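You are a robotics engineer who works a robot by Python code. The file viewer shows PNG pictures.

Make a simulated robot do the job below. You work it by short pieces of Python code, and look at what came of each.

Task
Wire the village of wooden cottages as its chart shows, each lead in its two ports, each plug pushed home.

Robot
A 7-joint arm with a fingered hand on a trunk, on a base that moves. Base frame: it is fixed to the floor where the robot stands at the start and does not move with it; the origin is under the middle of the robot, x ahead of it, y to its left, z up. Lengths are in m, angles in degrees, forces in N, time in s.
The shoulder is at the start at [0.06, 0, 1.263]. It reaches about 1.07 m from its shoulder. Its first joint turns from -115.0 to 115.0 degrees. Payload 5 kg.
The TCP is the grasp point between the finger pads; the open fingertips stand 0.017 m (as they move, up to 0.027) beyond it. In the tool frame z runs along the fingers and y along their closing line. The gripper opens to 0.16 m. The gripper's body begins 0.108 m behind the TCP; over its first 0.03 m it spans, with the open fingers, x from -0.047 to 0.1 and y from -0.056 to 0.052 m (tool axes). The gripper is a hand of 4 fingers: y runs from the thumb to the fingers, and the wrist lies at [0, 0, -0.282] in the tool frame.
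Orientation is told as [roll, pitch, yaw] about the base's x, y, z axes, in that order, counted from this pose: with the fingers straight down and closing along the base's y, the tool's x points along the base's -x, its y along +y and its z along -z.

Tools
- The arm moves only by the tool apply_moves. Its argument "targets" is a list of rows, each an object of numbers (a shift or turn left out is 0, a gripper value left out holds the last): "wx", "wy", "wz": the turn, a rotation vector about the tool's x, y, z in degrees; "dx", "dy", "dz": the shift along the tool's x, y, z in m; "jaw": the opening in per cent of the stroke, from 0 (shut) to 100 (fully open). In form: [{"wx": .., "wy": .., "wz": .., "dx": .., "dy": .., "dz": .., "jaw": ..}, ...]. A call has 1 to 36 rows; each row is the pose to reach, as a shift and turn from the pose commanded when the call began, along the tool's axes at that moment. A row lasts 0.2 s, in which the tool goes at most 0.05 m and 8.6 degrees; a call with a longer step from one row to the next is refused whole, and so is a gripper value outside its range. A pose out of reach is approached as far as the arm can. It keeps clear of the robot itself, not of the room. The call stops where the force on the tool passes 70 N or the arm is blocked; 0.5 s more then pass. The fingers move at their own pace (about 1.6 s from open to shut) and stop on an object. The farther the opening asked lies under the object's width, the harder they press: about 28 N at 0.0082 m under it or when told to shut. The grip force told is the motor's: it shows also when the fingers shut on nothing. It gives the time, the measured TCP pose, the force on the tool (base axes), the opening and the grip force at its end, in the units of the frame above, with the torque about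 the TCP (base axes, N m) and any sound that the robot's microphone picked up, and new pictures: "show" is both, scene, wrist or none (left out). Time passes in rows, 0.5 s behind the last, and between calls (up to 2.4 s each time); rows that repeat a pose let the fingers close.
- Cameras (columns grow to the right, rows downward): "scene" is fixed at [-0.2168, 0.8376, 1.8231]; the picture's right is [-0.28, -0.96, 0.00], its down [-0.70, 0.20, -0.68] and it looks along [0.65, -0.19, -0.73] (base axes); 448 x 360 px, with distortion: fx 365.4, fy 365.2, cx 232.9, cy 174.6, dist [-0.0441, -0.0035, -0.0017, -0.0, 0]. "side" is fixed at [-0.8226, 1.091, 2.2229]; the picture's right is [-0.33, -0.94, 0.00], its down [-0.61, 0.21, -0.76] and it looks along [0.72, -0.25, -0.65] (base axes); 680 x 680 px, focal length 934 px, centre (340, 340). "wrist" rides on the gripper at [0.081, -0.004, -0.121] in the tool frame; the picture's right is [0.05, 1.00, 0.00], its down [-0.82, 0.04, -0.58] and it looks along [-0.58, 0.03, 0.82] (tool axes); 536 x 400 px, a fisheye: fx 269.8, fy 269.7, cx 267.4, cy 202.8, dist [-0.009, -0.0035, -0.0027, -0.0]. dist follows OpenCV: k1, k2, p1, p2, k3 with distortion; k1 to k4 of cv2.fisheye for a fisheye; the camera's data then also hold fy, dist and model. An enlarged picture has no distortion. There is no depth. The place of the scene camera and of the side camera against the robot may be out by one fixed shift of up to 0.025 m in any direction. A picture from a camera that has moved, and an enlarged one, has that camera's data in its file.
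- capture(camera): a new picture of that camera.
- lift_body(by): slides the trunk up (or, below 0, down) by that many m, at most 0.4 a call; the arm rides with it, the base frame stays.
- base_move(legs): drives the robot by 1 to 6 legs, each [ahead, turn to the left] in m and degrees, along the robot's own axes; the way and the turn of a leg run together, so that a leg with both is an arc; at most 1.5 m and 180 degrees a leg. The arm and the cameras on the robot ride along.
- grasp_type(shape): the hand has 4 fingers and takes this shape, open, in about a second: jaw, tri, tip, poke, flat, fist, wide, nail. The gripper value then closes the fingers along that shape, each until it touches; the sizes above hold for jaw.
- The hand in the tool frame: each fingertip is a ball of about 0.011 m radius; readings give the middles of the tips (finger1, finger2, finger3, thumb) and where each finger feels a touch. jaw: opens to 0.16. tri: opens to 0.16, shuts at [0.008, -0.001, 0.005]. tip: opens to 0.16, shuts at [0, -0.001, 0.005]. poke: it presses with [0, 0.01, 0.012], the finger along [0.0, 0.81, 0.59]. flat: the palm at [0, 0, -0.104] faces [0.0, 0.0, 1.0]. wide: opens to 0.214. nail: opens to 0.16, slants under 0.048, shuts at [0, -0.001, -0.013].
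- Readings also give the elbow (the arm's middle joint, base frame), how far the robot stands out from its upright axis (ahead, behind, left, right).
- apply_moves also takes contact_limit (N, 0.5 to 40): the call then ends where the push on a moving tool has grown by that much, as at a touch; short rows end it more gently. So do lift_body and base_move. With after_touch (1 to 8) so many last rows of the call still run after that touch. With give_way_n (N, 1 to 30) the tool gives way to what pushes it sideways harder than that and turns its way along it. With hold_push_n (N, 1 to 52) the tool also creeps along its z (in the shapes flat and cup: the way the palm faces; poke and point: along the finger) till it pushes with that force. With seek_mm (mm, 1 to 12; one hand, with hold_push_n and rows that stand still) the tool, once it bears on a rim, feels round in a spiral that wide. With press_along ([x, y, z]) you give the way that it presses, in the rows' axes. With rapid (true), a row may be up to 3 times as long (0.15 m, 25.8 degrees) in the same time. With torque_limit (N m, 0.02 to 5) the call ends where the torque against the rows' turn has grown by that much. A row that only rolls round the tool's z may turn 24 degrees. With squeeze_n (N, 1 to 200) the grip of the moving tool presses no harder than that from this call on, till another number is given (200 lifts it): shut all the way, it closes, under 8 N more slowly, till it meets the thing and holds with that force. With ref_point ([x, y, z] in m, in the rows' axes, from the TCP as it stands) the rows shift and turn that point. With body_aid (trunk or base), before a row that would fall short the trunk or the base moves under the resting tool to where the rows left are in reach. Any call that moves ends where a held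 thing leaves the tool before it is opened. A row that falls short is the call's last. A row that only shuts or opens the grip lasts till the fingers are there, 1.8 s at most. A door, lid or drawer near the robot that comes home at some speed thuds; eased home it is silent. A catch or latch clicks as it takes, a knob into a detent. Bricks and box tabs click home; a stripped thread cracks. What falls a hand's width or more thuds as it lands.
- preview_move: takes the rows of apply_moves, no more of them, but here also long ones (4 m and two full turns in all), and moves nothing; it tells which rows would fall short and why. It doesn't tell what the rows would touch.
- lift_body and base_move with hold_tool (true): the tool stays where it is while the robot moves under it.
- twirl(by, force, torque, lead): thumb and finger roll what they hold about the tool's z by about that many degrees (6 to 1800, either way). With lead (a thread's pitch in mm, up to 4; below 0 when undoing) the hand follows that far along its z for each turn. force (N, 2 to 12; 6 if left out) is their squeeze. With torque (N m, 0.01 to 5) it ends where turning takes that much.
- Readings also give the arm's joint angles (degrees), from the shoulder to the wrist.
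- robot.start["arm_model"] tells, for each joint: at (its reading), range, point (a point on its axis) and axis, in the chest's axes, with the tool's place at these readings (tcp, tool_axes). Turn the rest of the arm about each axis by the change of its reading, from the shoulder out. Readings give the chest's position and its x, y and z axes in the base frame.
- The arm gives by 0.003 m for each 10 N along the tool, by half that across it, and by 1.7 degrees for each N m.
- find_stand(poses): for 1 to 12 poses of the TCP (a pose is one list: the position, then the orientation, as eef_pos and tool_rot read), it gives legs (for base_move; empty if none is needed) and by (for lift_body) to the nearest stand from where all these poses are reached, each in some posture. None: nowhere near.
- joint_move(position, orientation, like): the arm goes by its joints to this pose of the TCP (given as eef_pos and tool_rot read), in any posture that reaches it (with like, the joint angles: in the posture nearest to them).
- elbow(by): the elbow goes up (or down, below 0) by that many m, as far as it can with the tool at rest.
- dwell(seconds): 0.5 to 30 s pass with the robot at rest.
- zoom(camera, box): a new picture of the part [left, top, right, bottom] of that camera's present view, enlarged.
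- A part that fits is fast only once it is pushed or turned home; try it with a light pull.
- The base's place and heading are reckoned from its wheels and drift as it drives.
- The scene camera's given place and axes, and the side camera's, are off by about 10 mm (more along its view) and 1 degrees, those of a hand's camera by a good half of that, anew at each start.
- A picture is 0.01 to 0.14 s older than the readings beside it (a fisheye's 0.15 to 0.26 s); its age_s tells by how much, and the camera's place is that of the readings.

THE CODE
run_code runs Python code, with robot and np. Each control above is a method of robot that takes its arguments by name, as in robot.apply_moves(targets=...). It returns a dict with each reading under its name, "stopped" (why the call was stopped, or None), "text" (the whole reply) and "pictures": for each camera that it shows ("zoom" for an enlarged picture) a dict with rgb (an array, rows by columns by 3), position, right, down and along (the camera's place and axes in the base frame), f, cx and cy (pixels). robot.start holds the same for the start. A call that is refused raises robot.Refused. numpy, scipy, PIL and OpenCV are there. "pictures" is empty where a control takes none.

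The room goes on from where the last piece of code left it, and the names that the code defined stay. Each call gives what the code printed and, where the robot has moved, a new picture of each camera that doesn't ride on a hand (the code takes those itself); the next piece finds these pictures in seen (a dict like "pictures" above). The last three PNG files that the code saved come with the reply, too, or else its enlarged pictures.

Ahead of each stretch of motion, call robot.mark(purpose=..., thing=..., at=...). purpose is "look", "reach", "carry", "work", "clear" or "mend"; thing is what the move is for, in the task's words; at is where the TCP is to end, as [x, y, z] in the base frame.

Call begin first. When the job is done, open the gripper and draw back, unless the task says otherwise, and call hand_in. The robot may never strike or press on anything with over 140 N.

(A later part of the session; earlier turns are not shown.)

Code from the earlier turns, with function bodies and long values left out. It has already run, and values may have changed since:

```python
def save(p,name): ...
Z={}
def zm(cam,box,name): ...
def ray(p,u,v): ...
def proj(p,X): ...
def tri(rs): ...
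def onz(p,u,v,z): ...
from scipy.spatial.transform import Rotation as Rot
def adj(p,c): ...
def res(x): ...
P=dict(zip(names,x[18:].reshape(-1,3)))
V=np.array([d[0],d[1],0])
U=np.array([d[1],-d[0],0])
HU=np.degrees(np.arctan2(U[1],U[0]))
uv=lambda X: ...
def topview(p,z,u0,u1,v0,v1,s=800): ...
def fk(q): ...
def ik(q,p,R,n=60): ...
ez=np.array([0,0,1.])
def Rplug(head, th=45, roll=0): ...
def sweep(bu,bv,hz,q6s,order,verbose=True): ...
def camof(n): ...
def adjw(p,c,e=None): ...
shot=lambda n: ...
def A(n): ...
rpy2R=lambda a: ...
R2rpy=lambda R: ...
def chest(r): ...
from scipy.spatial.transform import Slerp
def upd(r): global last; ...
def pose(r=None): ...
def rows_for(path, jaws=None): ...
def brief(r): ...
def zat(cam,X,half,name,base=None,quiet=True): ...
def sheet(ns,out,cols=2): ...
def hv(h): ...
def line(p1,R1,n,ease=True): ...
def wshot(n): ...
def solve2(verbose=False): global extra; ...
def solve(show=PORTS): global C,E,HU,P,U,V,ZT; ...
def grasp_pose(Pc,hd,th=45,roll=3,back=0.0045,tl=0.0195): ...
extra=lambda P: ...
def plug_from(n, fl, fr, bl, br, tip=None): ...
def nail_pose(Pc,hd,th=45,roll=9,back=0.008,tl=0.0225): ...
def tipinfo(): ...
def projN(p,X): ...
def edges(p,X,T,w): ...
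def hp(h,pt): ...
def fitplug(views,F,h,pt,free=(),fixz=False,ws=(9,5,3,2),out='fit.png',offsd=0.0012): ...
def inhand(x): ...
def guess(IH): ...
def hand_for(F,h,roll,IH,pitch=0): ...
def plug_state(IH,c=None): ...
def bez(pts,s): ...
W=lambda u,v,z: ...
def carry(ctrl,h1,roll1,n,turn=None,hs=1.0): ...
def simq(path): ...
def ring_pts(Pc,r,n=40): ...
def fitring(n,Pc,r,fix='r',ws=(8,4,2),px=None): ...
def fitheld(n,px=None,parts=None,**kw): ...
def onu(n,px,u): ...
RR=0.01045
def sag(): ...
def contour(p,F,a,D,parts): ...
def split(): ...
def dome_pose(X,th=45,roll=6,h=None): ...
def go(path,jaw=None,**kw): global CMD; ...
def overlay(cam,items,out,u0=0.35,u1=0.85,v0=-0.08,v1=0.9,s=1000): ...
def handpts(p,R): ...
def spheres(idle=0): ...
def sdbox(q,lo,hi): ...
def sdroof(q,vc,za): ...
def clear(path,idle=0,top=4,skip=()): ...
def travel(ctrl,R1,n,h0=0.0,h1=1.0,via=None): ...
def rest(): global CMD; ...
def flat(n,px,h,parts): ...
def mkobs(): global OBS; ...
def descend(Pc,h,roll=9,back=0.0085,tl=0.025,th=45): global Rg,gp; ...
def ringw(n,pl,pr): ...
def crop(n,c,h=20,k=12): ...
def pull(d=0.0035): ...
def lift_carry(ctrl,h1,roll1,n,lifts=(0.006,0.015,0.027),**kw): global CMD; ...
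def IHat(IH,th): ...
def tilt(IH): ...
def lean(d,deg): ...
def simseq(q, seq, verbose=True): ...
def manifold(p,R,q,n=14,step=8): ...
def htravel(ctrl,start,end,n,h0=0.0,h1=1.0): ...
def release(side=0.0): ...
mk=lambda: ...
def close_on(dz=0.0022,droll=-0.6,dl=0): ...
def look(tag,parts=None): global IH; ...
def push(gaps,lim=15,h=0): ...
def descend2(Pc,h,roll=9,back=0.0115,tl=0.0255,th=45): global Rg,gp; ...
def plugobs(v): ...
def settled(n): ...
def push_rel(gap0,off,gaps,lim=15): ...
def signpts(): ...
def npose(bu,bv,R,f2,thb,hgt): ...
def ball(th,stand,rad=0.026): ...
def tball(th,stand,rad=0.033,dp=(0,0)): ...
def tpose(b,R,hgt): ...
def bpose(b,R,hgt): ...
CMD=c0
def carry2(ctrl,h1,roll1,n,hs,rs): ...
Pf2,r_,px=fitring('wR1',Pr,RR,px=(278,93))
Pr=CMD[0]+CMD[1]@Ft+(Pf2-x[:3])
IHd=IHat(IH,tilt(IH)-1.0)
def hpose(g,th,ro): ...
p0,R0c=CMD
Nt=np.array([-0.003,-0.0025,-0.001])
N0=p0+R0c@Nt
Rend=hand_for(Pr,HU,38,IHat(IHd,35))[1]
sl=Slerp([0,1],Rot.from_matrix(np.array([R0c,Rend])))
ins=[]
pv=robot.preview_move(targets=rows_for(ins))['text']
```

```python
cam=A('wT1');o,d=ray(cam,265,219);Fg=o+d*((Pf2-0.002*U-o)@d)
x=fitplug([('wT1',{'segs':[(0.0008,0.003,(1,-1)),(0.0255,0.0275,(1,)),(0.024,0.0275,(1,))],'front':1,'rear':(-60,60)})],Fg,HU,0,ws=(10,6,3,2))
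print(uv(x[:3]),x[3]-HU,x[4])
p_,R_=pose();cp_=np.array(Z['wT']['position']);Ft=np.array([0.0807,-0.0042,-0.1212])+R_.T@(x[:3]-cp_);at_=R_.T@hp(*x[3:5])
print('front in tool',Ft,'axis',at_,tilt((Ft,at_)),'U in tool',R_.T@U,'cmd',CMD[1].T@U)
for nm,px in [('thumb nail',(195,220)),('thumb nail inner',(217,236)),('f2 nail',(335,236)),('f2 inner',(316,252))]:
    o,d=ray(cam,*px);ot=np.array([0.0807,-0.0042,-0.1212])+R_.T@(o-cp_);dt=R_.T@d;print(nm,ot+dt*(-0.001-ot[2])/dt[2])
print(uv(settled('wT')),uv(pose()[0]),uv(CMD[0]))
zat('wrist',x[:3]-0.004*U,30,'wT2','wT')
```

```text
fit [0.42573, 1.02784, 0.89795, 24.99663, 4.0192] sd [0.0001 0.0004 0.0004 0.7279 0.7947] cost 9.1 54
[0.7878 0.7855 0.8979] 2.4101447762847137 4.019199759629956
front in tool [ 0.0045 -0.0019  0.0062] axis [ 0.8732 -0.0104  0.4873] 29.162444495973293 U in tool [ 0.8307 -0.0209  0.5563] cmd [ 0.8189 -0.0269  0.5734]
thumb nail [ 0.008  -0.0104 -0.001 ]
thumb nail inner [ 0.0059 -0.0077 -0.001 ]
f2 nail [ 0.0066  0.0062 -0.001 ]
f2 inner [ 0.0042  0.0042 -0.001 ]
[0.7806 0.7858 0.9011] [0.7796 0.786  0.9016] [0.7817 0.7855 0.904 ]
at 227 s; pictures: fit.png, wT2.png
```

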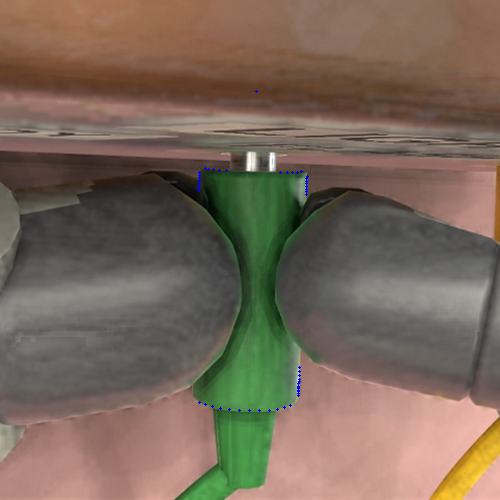

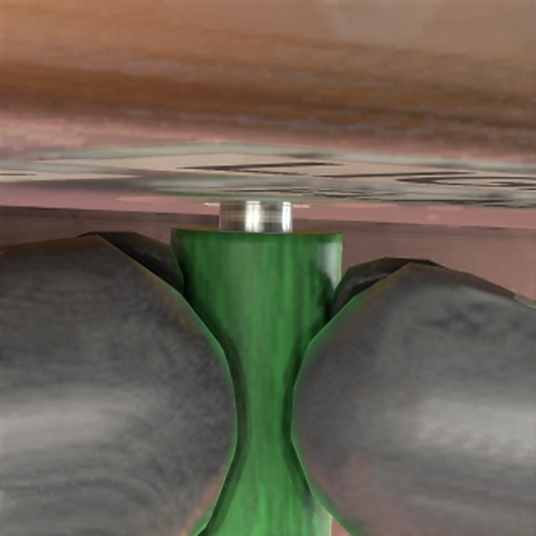

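```python
p0,R0c=CMD
dn=R0c@np.array([-0.55,0,0.835]);dn-=(dn@U)*U;dn/=np.linalg.norm(dn);print(uv(dn))
Vt=np.array([0.0075,-0.0025,-0.001]);V0=p0+R0c@Vt
R1=Rot.from_rotvec(-U*np.radians(1.5)).as_matrix()@R0c
def vp(back,deep,R):return (V0-back*U+deep*dn-R@Vt,R)
mv=[vp(0.0022,0,R0c),vp(0.0022,0,R0c),vp(0.008,0,R0c),vp(0.018,0.001,R1),vp(0.027,0.003,R1),vp(0.031,0.0045,R1)]
# the commanded height in my notes is about 2.5 mm above the real one
sh=lambda P_:[(p-0.0025*ez,R) for p,R in P_]
clear(sh(mv),0.3,3,skip=());clear(sh([mv[-1],vp(0.025,0.0045,R1)]),1,3)
robot.mark(purpose='mend',thing='green plug in FLASH: new grip behind its shoulder',at=[float(x) for x in mv[-1][0]])
r=go(mv,jaw=9,squeeze_n=28);split()
wshot('wU');zat('wrist',Pf2-0.022*U,58,'wU1','wU')
```

```text
[ 0.     -0.6163 -0.7875]
  clear: [(('th', 'box'), np.float64(6.5), 0), (('th', 'table'), np.float64(7.8), 5), (('f2', 'box'), np.float64(8.2), 0)]
  clear: [(('idleU', 'box'), np.float64(7.3), 1), (('th', 'table'), np.float64(10.9), 0), (('f2', 'p_glow'), np.float64(28.8), 1)]
t 228.3 stop  | uvz [0.7521 0.7824 0.8996] cmd [0.7507 0.7826 0.9006] rot [45.5, 26.6, -134.8] F [ 1.  -0.3  0.9] open 0.014 grip 0.1 q [-41.8, 90.1, 3.6, 42.5, 136.1, -75.3, 0.9] heard None
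   tips [[0.0301, 0.1242, -0.0141], [-0.0002, 0.0184, -0.0106], [-0.0294, 0.1233, -0.0143], [-0.0001, -0.0193, -0.014]] touch None
 F [ 0.96 -0.29  0.9 ] T [0.052 0.022 0.   ] idle Fu~ 0.0
at 230 s; pictures: scene, side, wU.png, wU1.png
```

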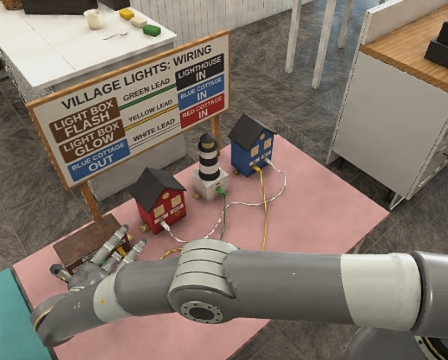

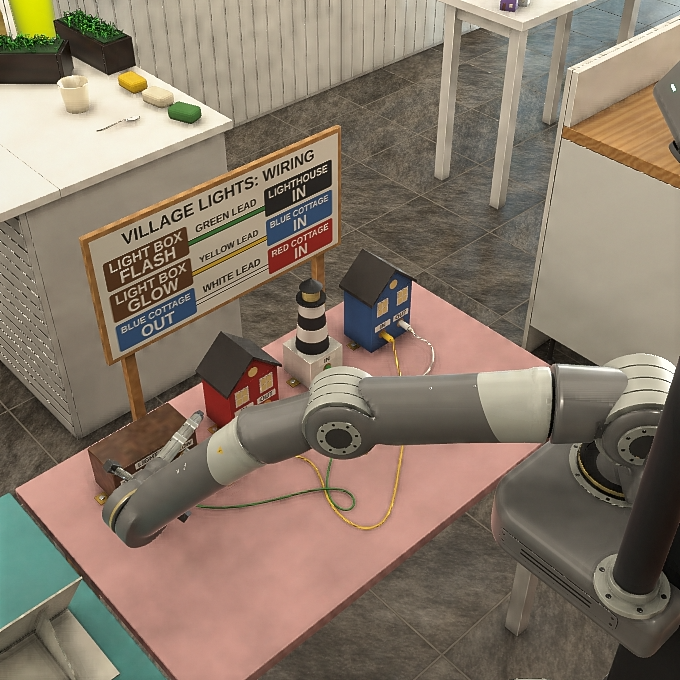

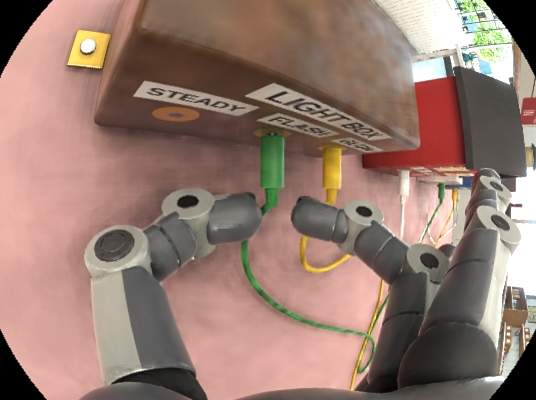

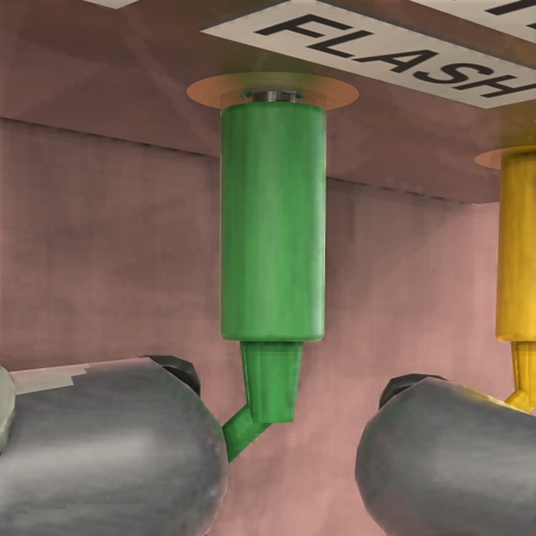

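```python
cam=A('wU1');o,d=ray(cam,273,108);Fg=o+d*((Pf2-0.002*U-o)@d)
x=fitplug([('wU1',{'segs':[(0.001,0.027,(1,-1))],'front':1,'rear':(-70,70)})],Fg,HU,0,ws=(10,6,3,2))
Pf3,r_,px=fitring('wU1',Pf2,RR,px=(273,92),ws=(5,3,2))
print(uv(x[:3]),x[3]-HU,x[4],'front-ring',uv(x[:3]-Pf3))
p_,R_=pose();cp_=np.array(Z['wU']['position']);ct=np.array([0.0807,-0.0042,-0.1212])
Rt_=ct+R_.T@(x[:3]-0.02835*hp(*x[3:5])-cp_);at_=R_.T@hp(*x[3:5]);nt_=np.array([at_[2],0,-at_[0]])
print('rear face in tool',Rt_,'axis',at_)
for v_ in [np.array([0.0075,-0.0027,-0.001])]:
    e=v_-Rt_;print('vertex rel rear: axial',e@at_,'lateral',e[1]-at_[1]*(e@at_),'above',e@nt_)
for nm,px in [('thumb nail',(178,358)),('thumb nail inner',(198,374)),('f2 nail',(410,375)),('f2 inner',(382,392))]:
    o,d=ray(cam,*px);ot=ct+R_.T@(o-cp_);dt=R_.T@d;print(nm,ot+dt*(-0.001-ot[2])/dt[2])
```

```text
fit [0.4257, 1.02739, 0.89798, 26.21579, 2.88947] sd [0.0001 0.0001 0.0001 0.399  0.4384] cost 2.9 38
wU1 ring [0.7893 0.7855 0.8982] r 0.01045 px [272.75  94.55] cost 11.0
[0.7876 0.7851 0.898 ] 3.6293101636546474 2.8894666587081823 front-ring [-0.0016 -0.0004 -0.0002]
rear face in tool [ 0.0057 -0.0025  0.0045] axis [ 0.867  -0.0417  0.4965]
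vertex rel rear: axial -0.0011241254482956455 lateral -0.0002759398349367677 above 0.0056492666485000315
thumb nail [ 0.006  -0.0139 -0.001 ]
thumb nail inner [ 0.0038 -0.0115 -0.001 ]
f2 nail [ 0.0051  0.0142 -0.001 ]
f2 inner [ 0.0024  0.0111 -0.001 ]
at 230 s; pictures: fit.png
```

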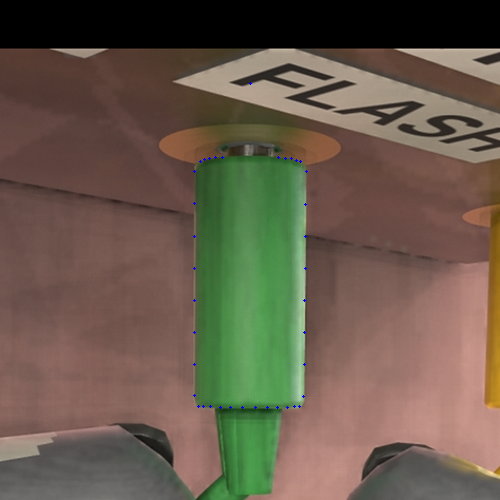

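```python
p0,R0c=CMD;c=(p0+0.0026*dn+0.0005*U,R0c)
r=go([c,c,c],jaw=[9,0,0],squeeze_n=28,contact_limit=8);split()
wshot('wV');zat('wrist',Pf2-0.022*U,58,'wV1','wV')
```

```text
t 234.3 stop  | uvz [0.7513 0.7815 0.8978] cmd [0.7512 0.781  0.8986] rot [45.5, 26.5, -134.8] F [-2.   0.   1.1] open 0.0 grip 27.8 q [-41.7, 90.3, 3.6, 42.4, 136.1, -75.2, 1.0] heard None
   tips [[0.0302, 0.1103, -0.0037], [-0.0007, 0.0091, -0.0111], [-0.0298, 0.1113, -0.004], [0.0, -0.0128, -0.0136]] touch [None, [0.0039, 0.0022, -0.0012], None, [0.0053, -0.004, -0.0024]]
 F [-2.01  0.01  1.11] T [ 0.033 -0.025 -0.06 ] idle Fu~ -0.7
at 234 s; pictures: scene, side, wV.png, wV1.png
```

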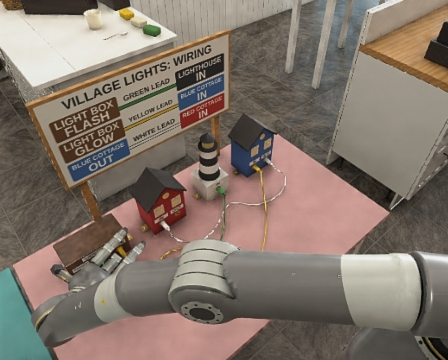

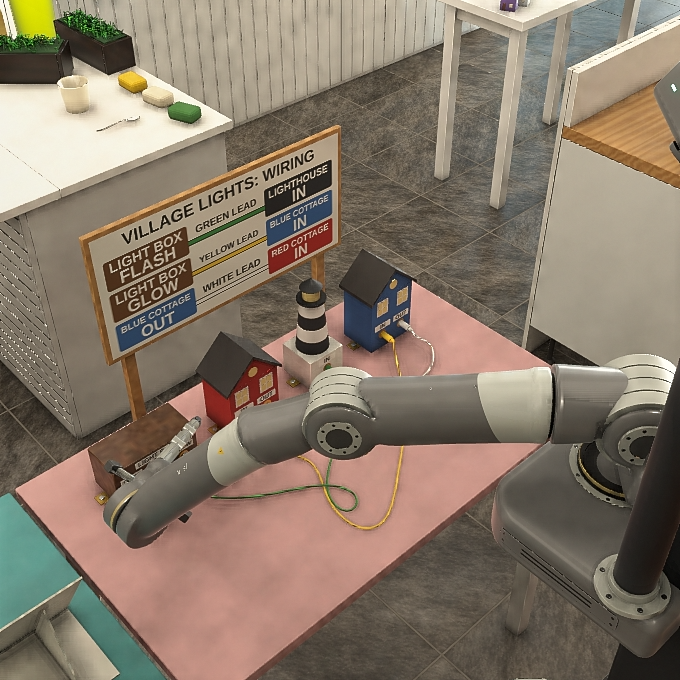

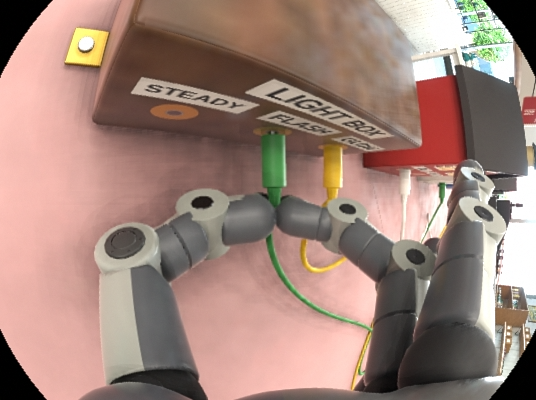

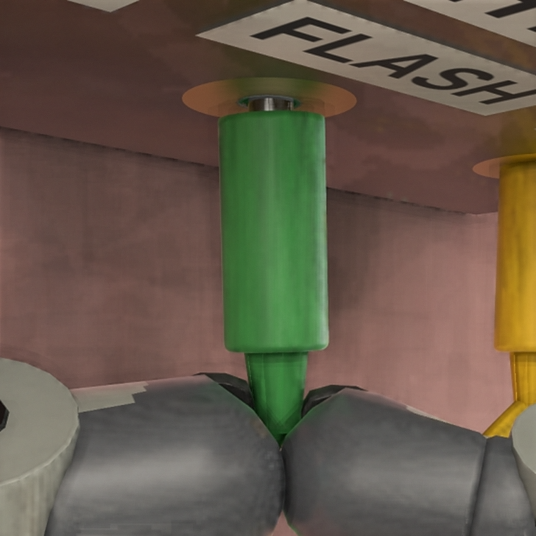

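```python
p0,R0c=CMD
robot.mark(purpose='work',thing='green plug into light box FLASH: push home',at=[float(x) for x in p0+0.006*U])
r=go([(p0+d_*U,R0c) for d_ in (0.002,0.004,0.006,0.008,0.010,0.0115)],jaw=0,squeeze_n=28,contact_limit=14);split()
wshot('wW');zat('wrist',Pf2-0.022*U,58,'wW1','wW')
```

```text
t 235.9 stop stopped in row 6: the force on the tool changed by as much a | uvz [0.7527 0.7812 0.8988] cmd [0.7627 0.781  0.8986] rot [45.6, 26.6, -134.9] F [-5.6  0.1  2.3] open 0.0 grip 28.3 q [-41.6, 90.8, 3.9, 41.5, 136.1, -75.6, 0.7] heard snap
   tips [[0.0306, 0.1081, -0.002], [-0.0007, 0.0091, -0.0111], [-0.0306, 0.0944, 0.0038], [0.0, -0.0128, -0.0136]] touch [None, [0.0043, 0.0018, -0.0014], None, [0.0037, -0.0036, -0.002]]
 F [-5.61  0.06  2.3 ] T [ 0.024 -0.021 -0.02 ] idle Fu~ -0.2
at 236 s; pictures: scene, side, wW.png, wW1.png
```

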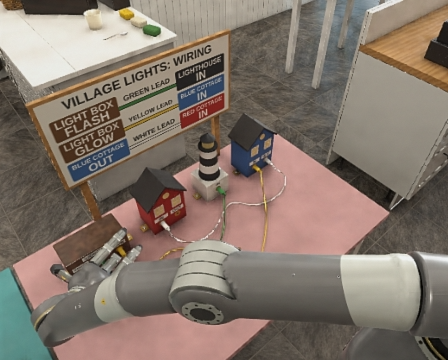

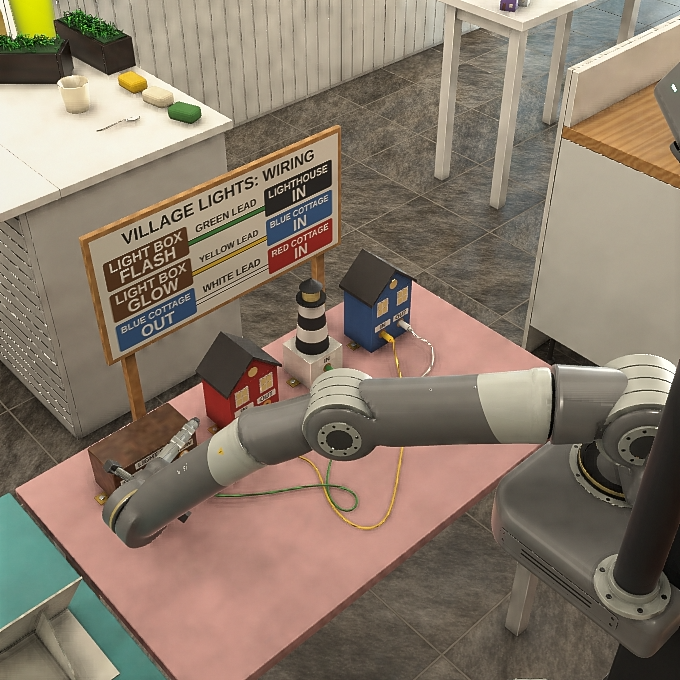

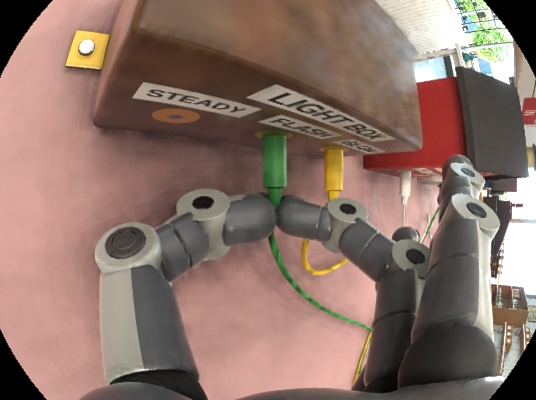

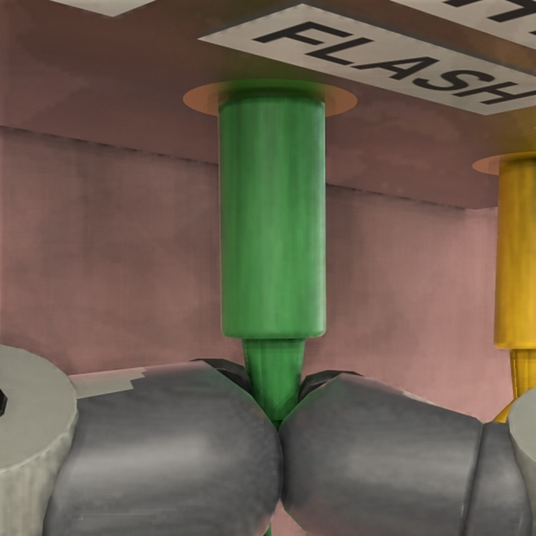

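```python
robot.mark(purpose='work',thing='green plug in FLASH: light pull to check',at=[float(x) for x in pose()[0]-0.002*U])
print('pull',pull(0.005))
wshot('wX');zat('wrist',Pf2-0.022*U,58,'wX1','wX')
```

```text
t 236.8 stop  | uvz [0.7497 0.7795 0.8981] cmd [0.7477 0.781  0.8986] rot [45.6, 26.6, -134.7] F [4.5 1.7 1. ] open 0.0 grip 28.0 q [-41.7, 89.9, 3.7, 43.2, 135.6, -75.0, 1.4] heard None
   tips [[0.0306, 0.1081, -0.002], [-0.0007, 0.0091, -0.0111], [-0.0306, 0.0944, 0.0038], [0.0, -0.0128, -0.0136]] touch [None, [0.0019, 0.002, -0.0009], None, [0.0025, -0.0046, -0.0007]]
pull 4.487486407584015
at 237 s; pictures: scene, side, wX.png, wX1.png
```

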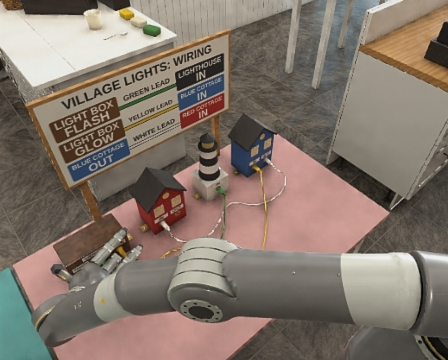

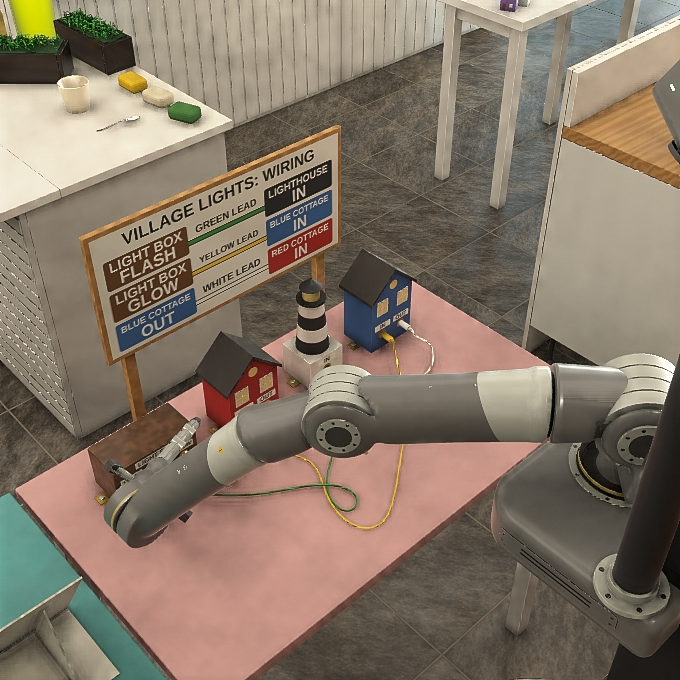

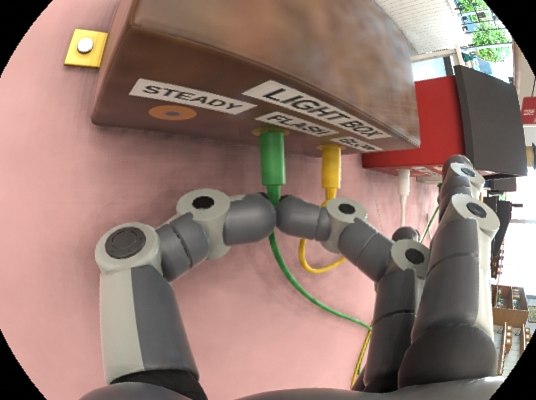

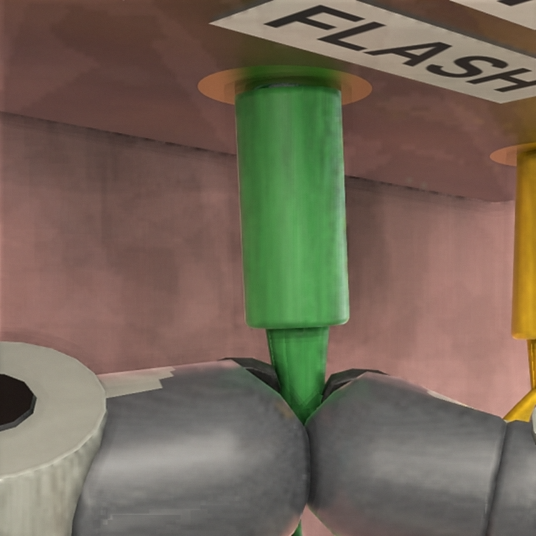

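```python
p0,R0c=CMD;pa=p0+0.002*U
rel=[(pa,R0c),(pa-0.001*dn,R0c),(pa-0.008*dn-0.001*U,R0c),(pa-0.022*dn-0.006*U,R0c),(pa-0.04*dn-0.016*U+0.003*ez,R0c)]
c0=CMD;CMD=rel[-1]
home=W(0.54,0.70,1.05);tr=travel([rel[-1][0]-0.04*U+0.05*ez+0.01*V,W(0.60,0.76,1.04),home],Rplug(HU,52,12),12,0.0,1.0);CMD=c0
clear(rel,0,4);clear(tr,0,3);simq(rel+tr);print(robot.preview_move(targets=rows_for(rel+tr))['text'][:40])
robot.mark(purpose='clear',thing='green plug in FLASH',at=[float(x) for x in rel[-1][0]])
r=go(rel,jaw=12,squeeze_n=28,contact_limit=8);split()
wshot('wY');zat('wrist',Pf2-0.03*U,70,'wY1','wY')
```

```text
clear: [(('th', 'table'), np.float64(6.9), 0), (('f2', 'p_glow'), np.float64(29.4), 0), (('th', 'box'), np.float64(36.2), 1), (('f2', 'box'), np.float64(38.0), 1)]
  clear: [(('th', 'table'), np.float64(50.3), 0), (('th', 'box'), np.float64(59.0), 0), (('f2', 'box'), np.float64(61.1), 0)]
end q [-61.  44. -11. 132.  76. -51.  87.] min [-61.  44. -12.  45.  76. -77.   3.] max [-42.  89.   4. 132. 137. -46.  87.] maxstep [ 3.  5.  2.  9.  8.  5. 10.]
every row is in reach
fingertips at the 
t 239.4 stop  | uvz [0.736  0.8072 0.9307] cmd [0.7337 0.8057 0.9331] rot [45.3, 26.4, -134.8] F [0.4 0.3 0.7] open 0.0193 grip 0.1 q [-43.4, 86.1, 5.1, 45.5, 137.4, -78.5, 2.4] heard None
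   tips [[0.03, 0.1246, -0.0153], [0.0002, 0.0204, -0.0113], [-0.0301, 0.1243, -0.0146], [0.0001, -0.022, -0.0149]] touch None
 F [0.43 0.25 0.7 ] T [ 0.015 -0.017 -0.01 ] idle Fu~ -0.1
at 239 s; pictures: scene, side, wY.png, wY1.png
```

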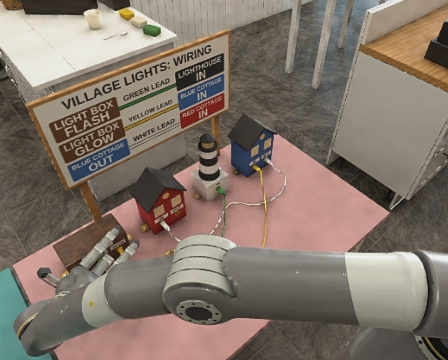

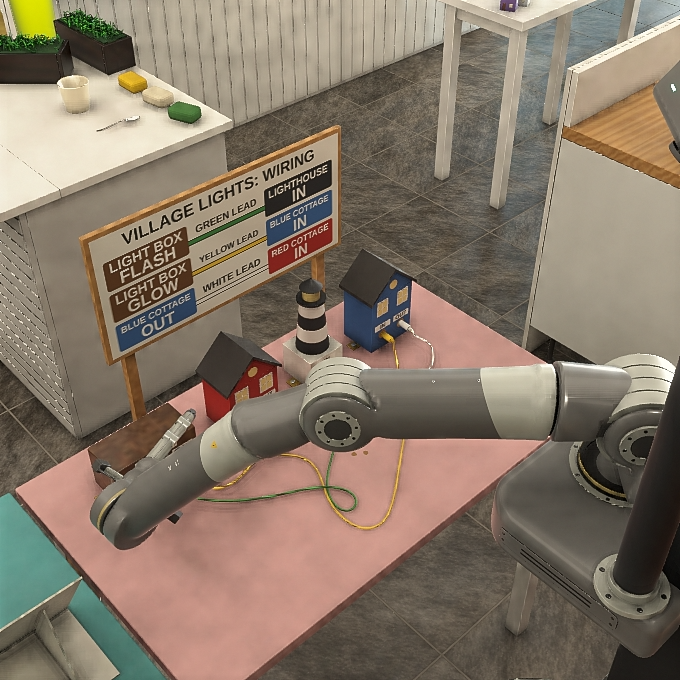

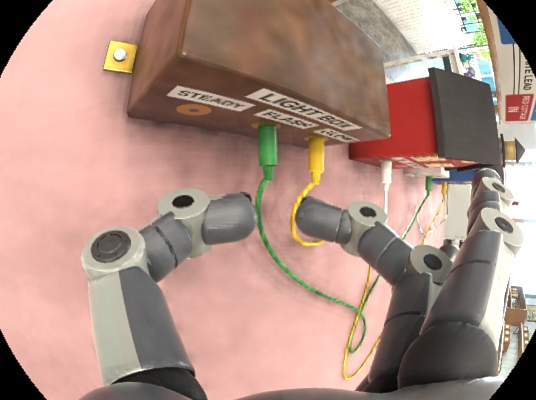

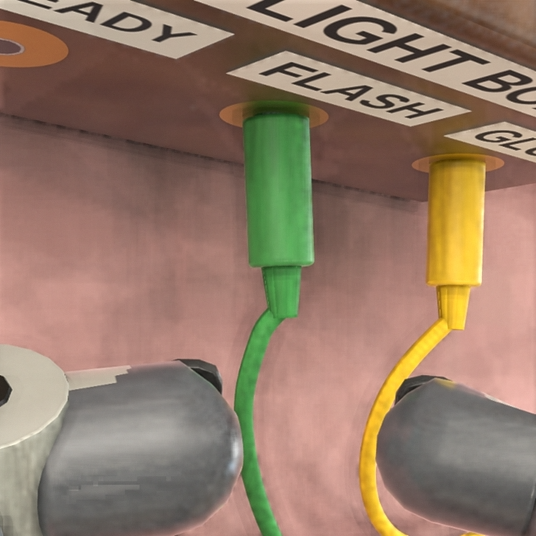

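```python
home=W(0.57,0.72,1.05);tr=travel([CMD[0]-0.04*U+0.05*ez+0.01*V,W(0.62,0.77,1.04),home],Rplug(HU,50,12),12,0.0,1.0)
print(robot.preview_move(targets=rows_for(tr))['text'][:40])
robot.mark(purpose='clear',thing='draw back from the wired village',at=[float(x) for x in home])
r=go(tr,jaw=[12,12,12,14,100,100,100,100,100,100,100,100])
wshot('wZ')
names=[]
for k in ['flash','glow','redin','lh','bluein','blueout']:
    zat('wrist',P[k]-0.012*U,34,'wZ'+str(len(names)+1),'wZ');names.append('wZ'+str(len(names)+1))
sheet(names,'final_w.png',cols=3)
sn=[]
for k in ['flash','redin','lh','bluein']:
    zat('side',P[k]-0.012*U-(0.025*V if k in('flash','bluein') else 0),40,'s_f'+k);sn.append('s_f'+k)
sheet(sn,'final_s.png',cols=2)
save(Z['wZ'],'final_all.png')
```

```text
every row is in reach
fingertips at the 
t 242.4 stop  | uvz [0.573  0.7204 1.049 ] cmd [0.57 0.72 1.05] rot [18.3, 47.9, -143.8] F [0.4 1.  0.2] open 0.1599 grip 0.1 q [-56.5, 44.0, -9.4, 124.5, 80.3, -45.9, 75.1] heard None
   tips [[0.03, 0.1246, -0.0153], [0.0004, 0.0906, 0.0065], [-0.0301, 0.1243, -0.0146], [0.0004, -0.0935, 0.0046]] touch None
at 242 s; pictures: scene, side, s_fbluein.png, final_s.png, final_all.png
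```

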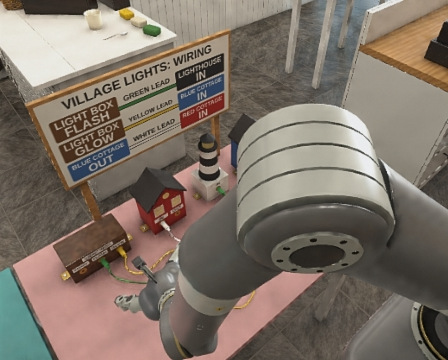

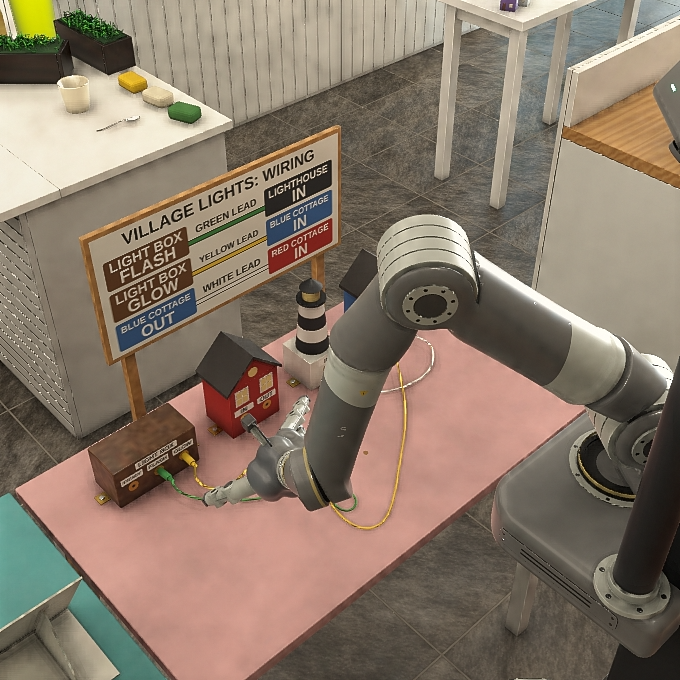

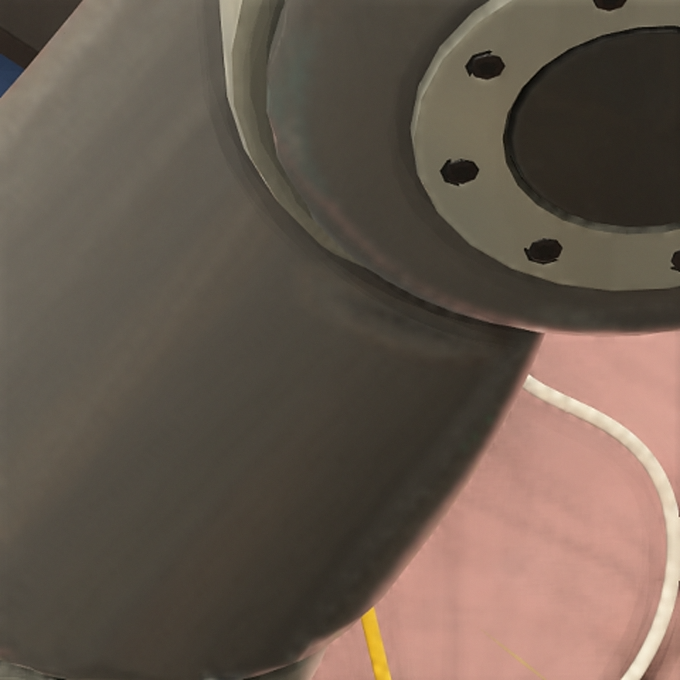

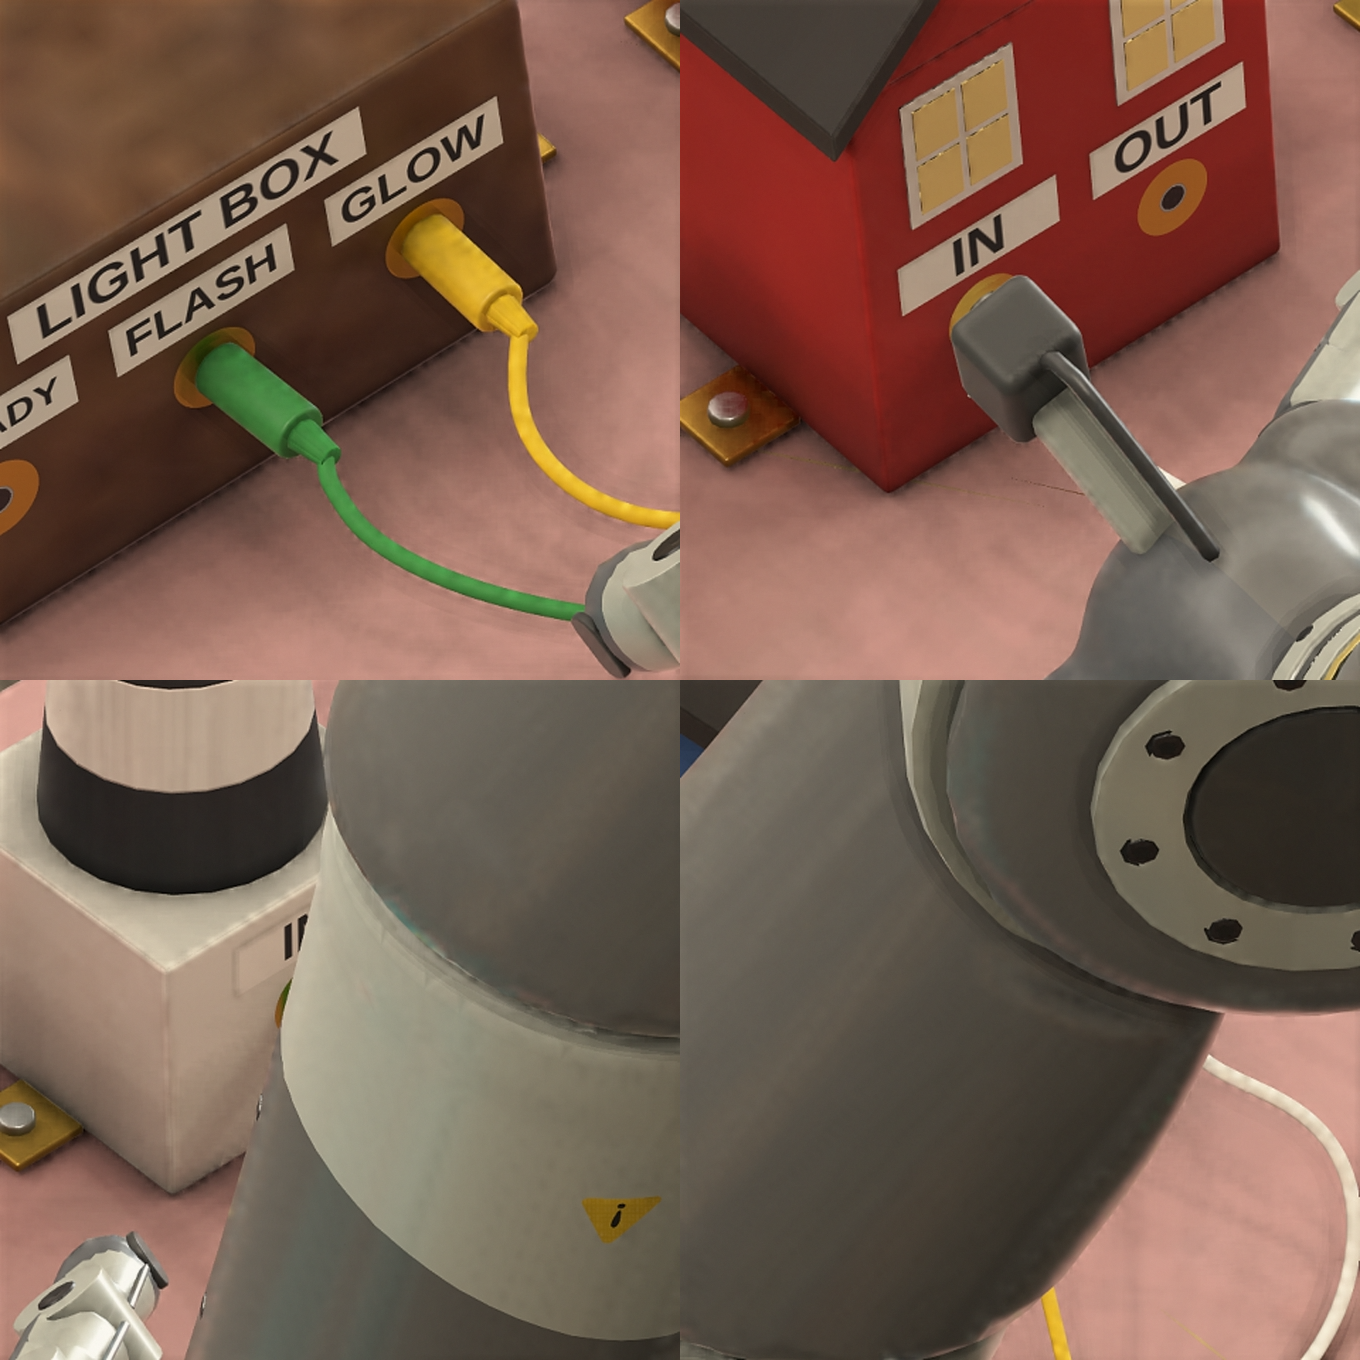

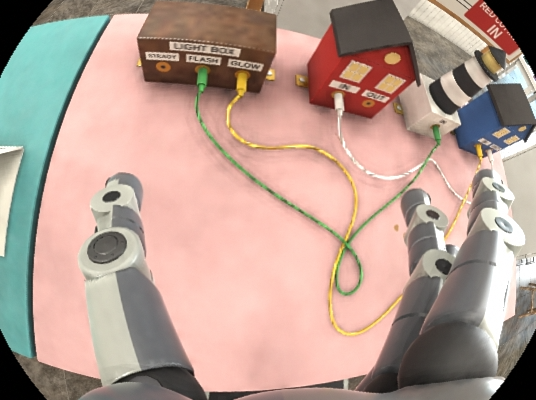

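```python
zat('side',W(0.92,0.47,1.2),150,'s_chart')
for k,nm in [('lh','wZ4'),('bluein','wZ5'),('blueout','wZ6')]:zat('wrist',P[k]-0.008*U,20,nm,'wZ')
p=robot.zoom(camera='side',box=[60,110,360,410])['pictures']['zoom'];save(p,'chart.png')
sheet(names,'final_w.png',cols=3)
```

```text
at 242 s; pictures: wZ6.png, chart.png, final_w.png
```

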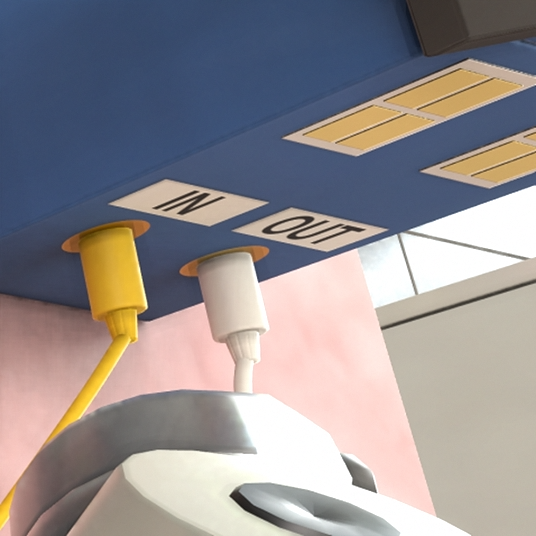

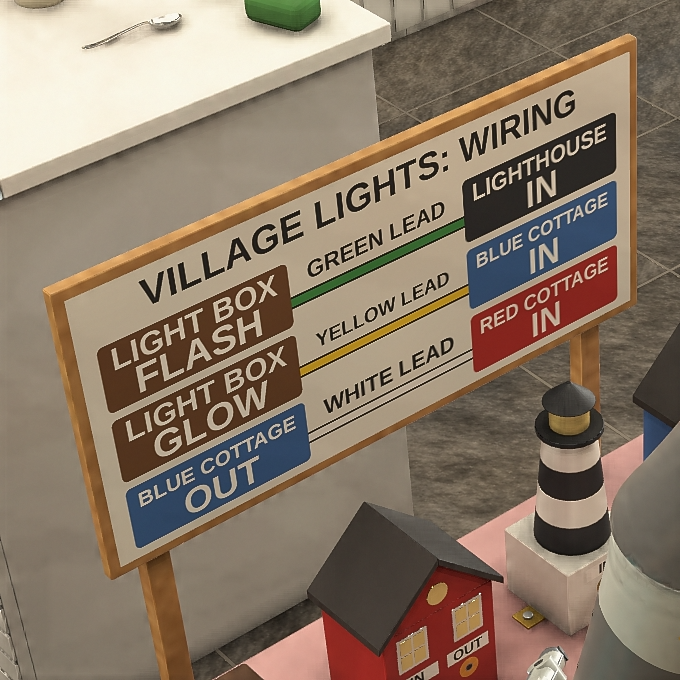

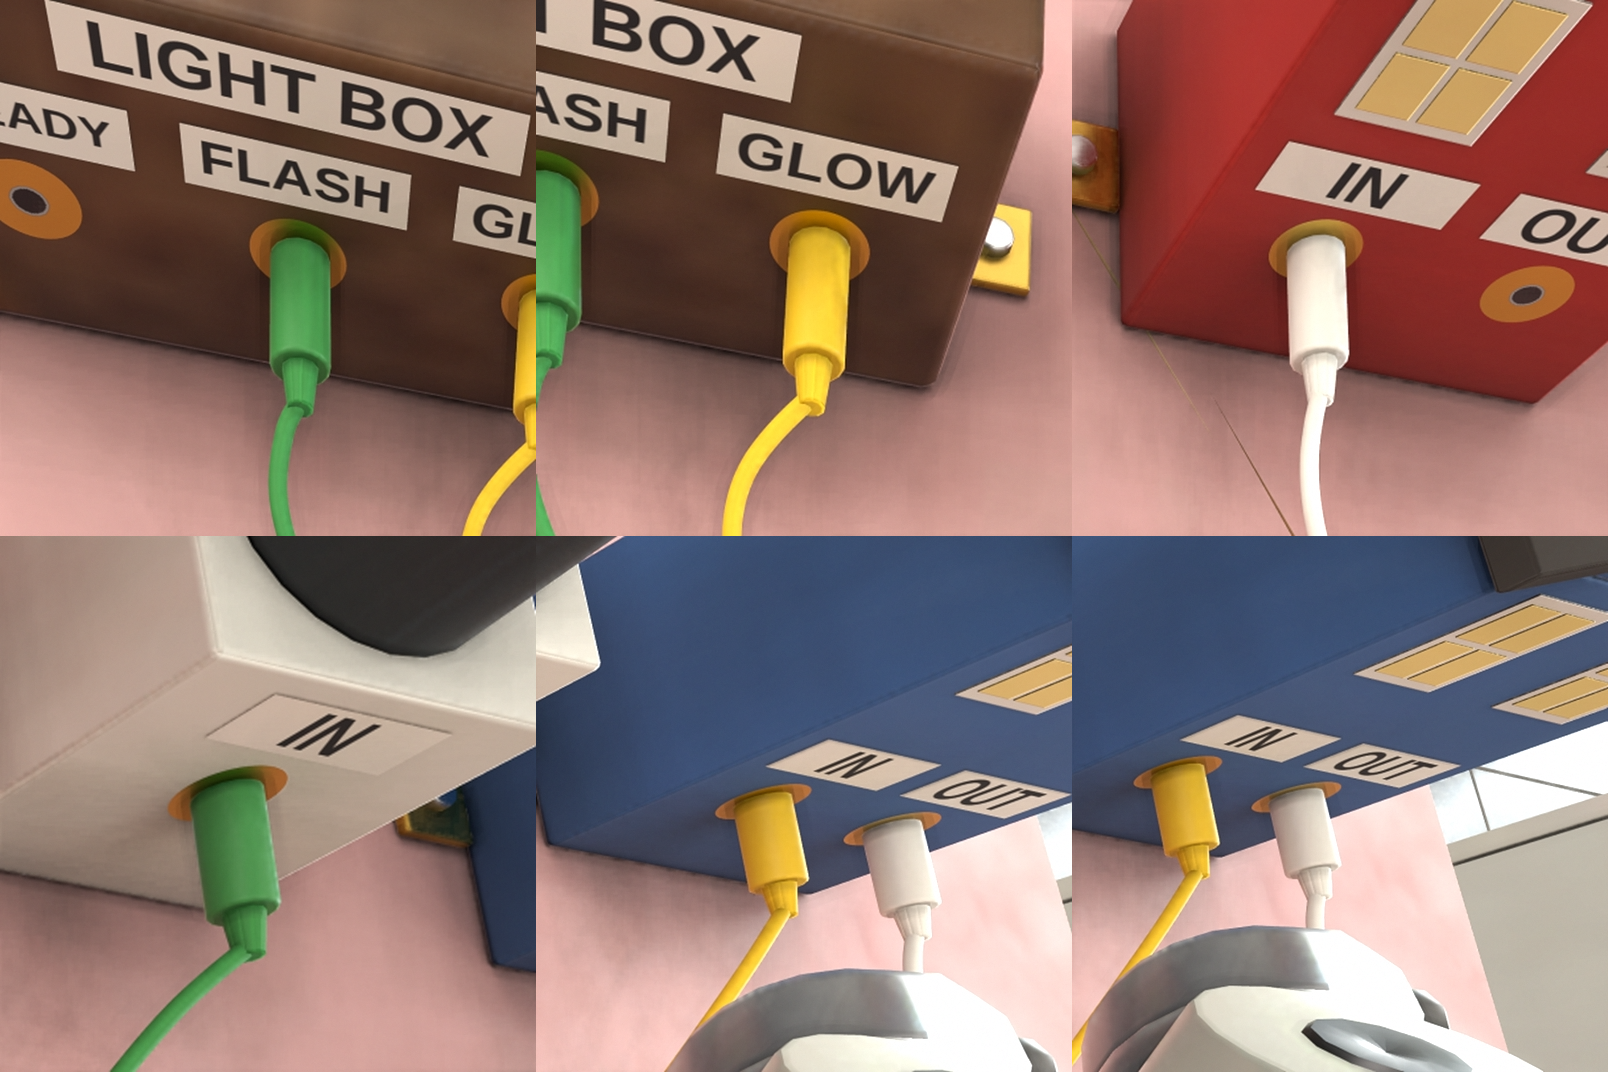

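Request:
hand_in()

```text
Handed in.
```

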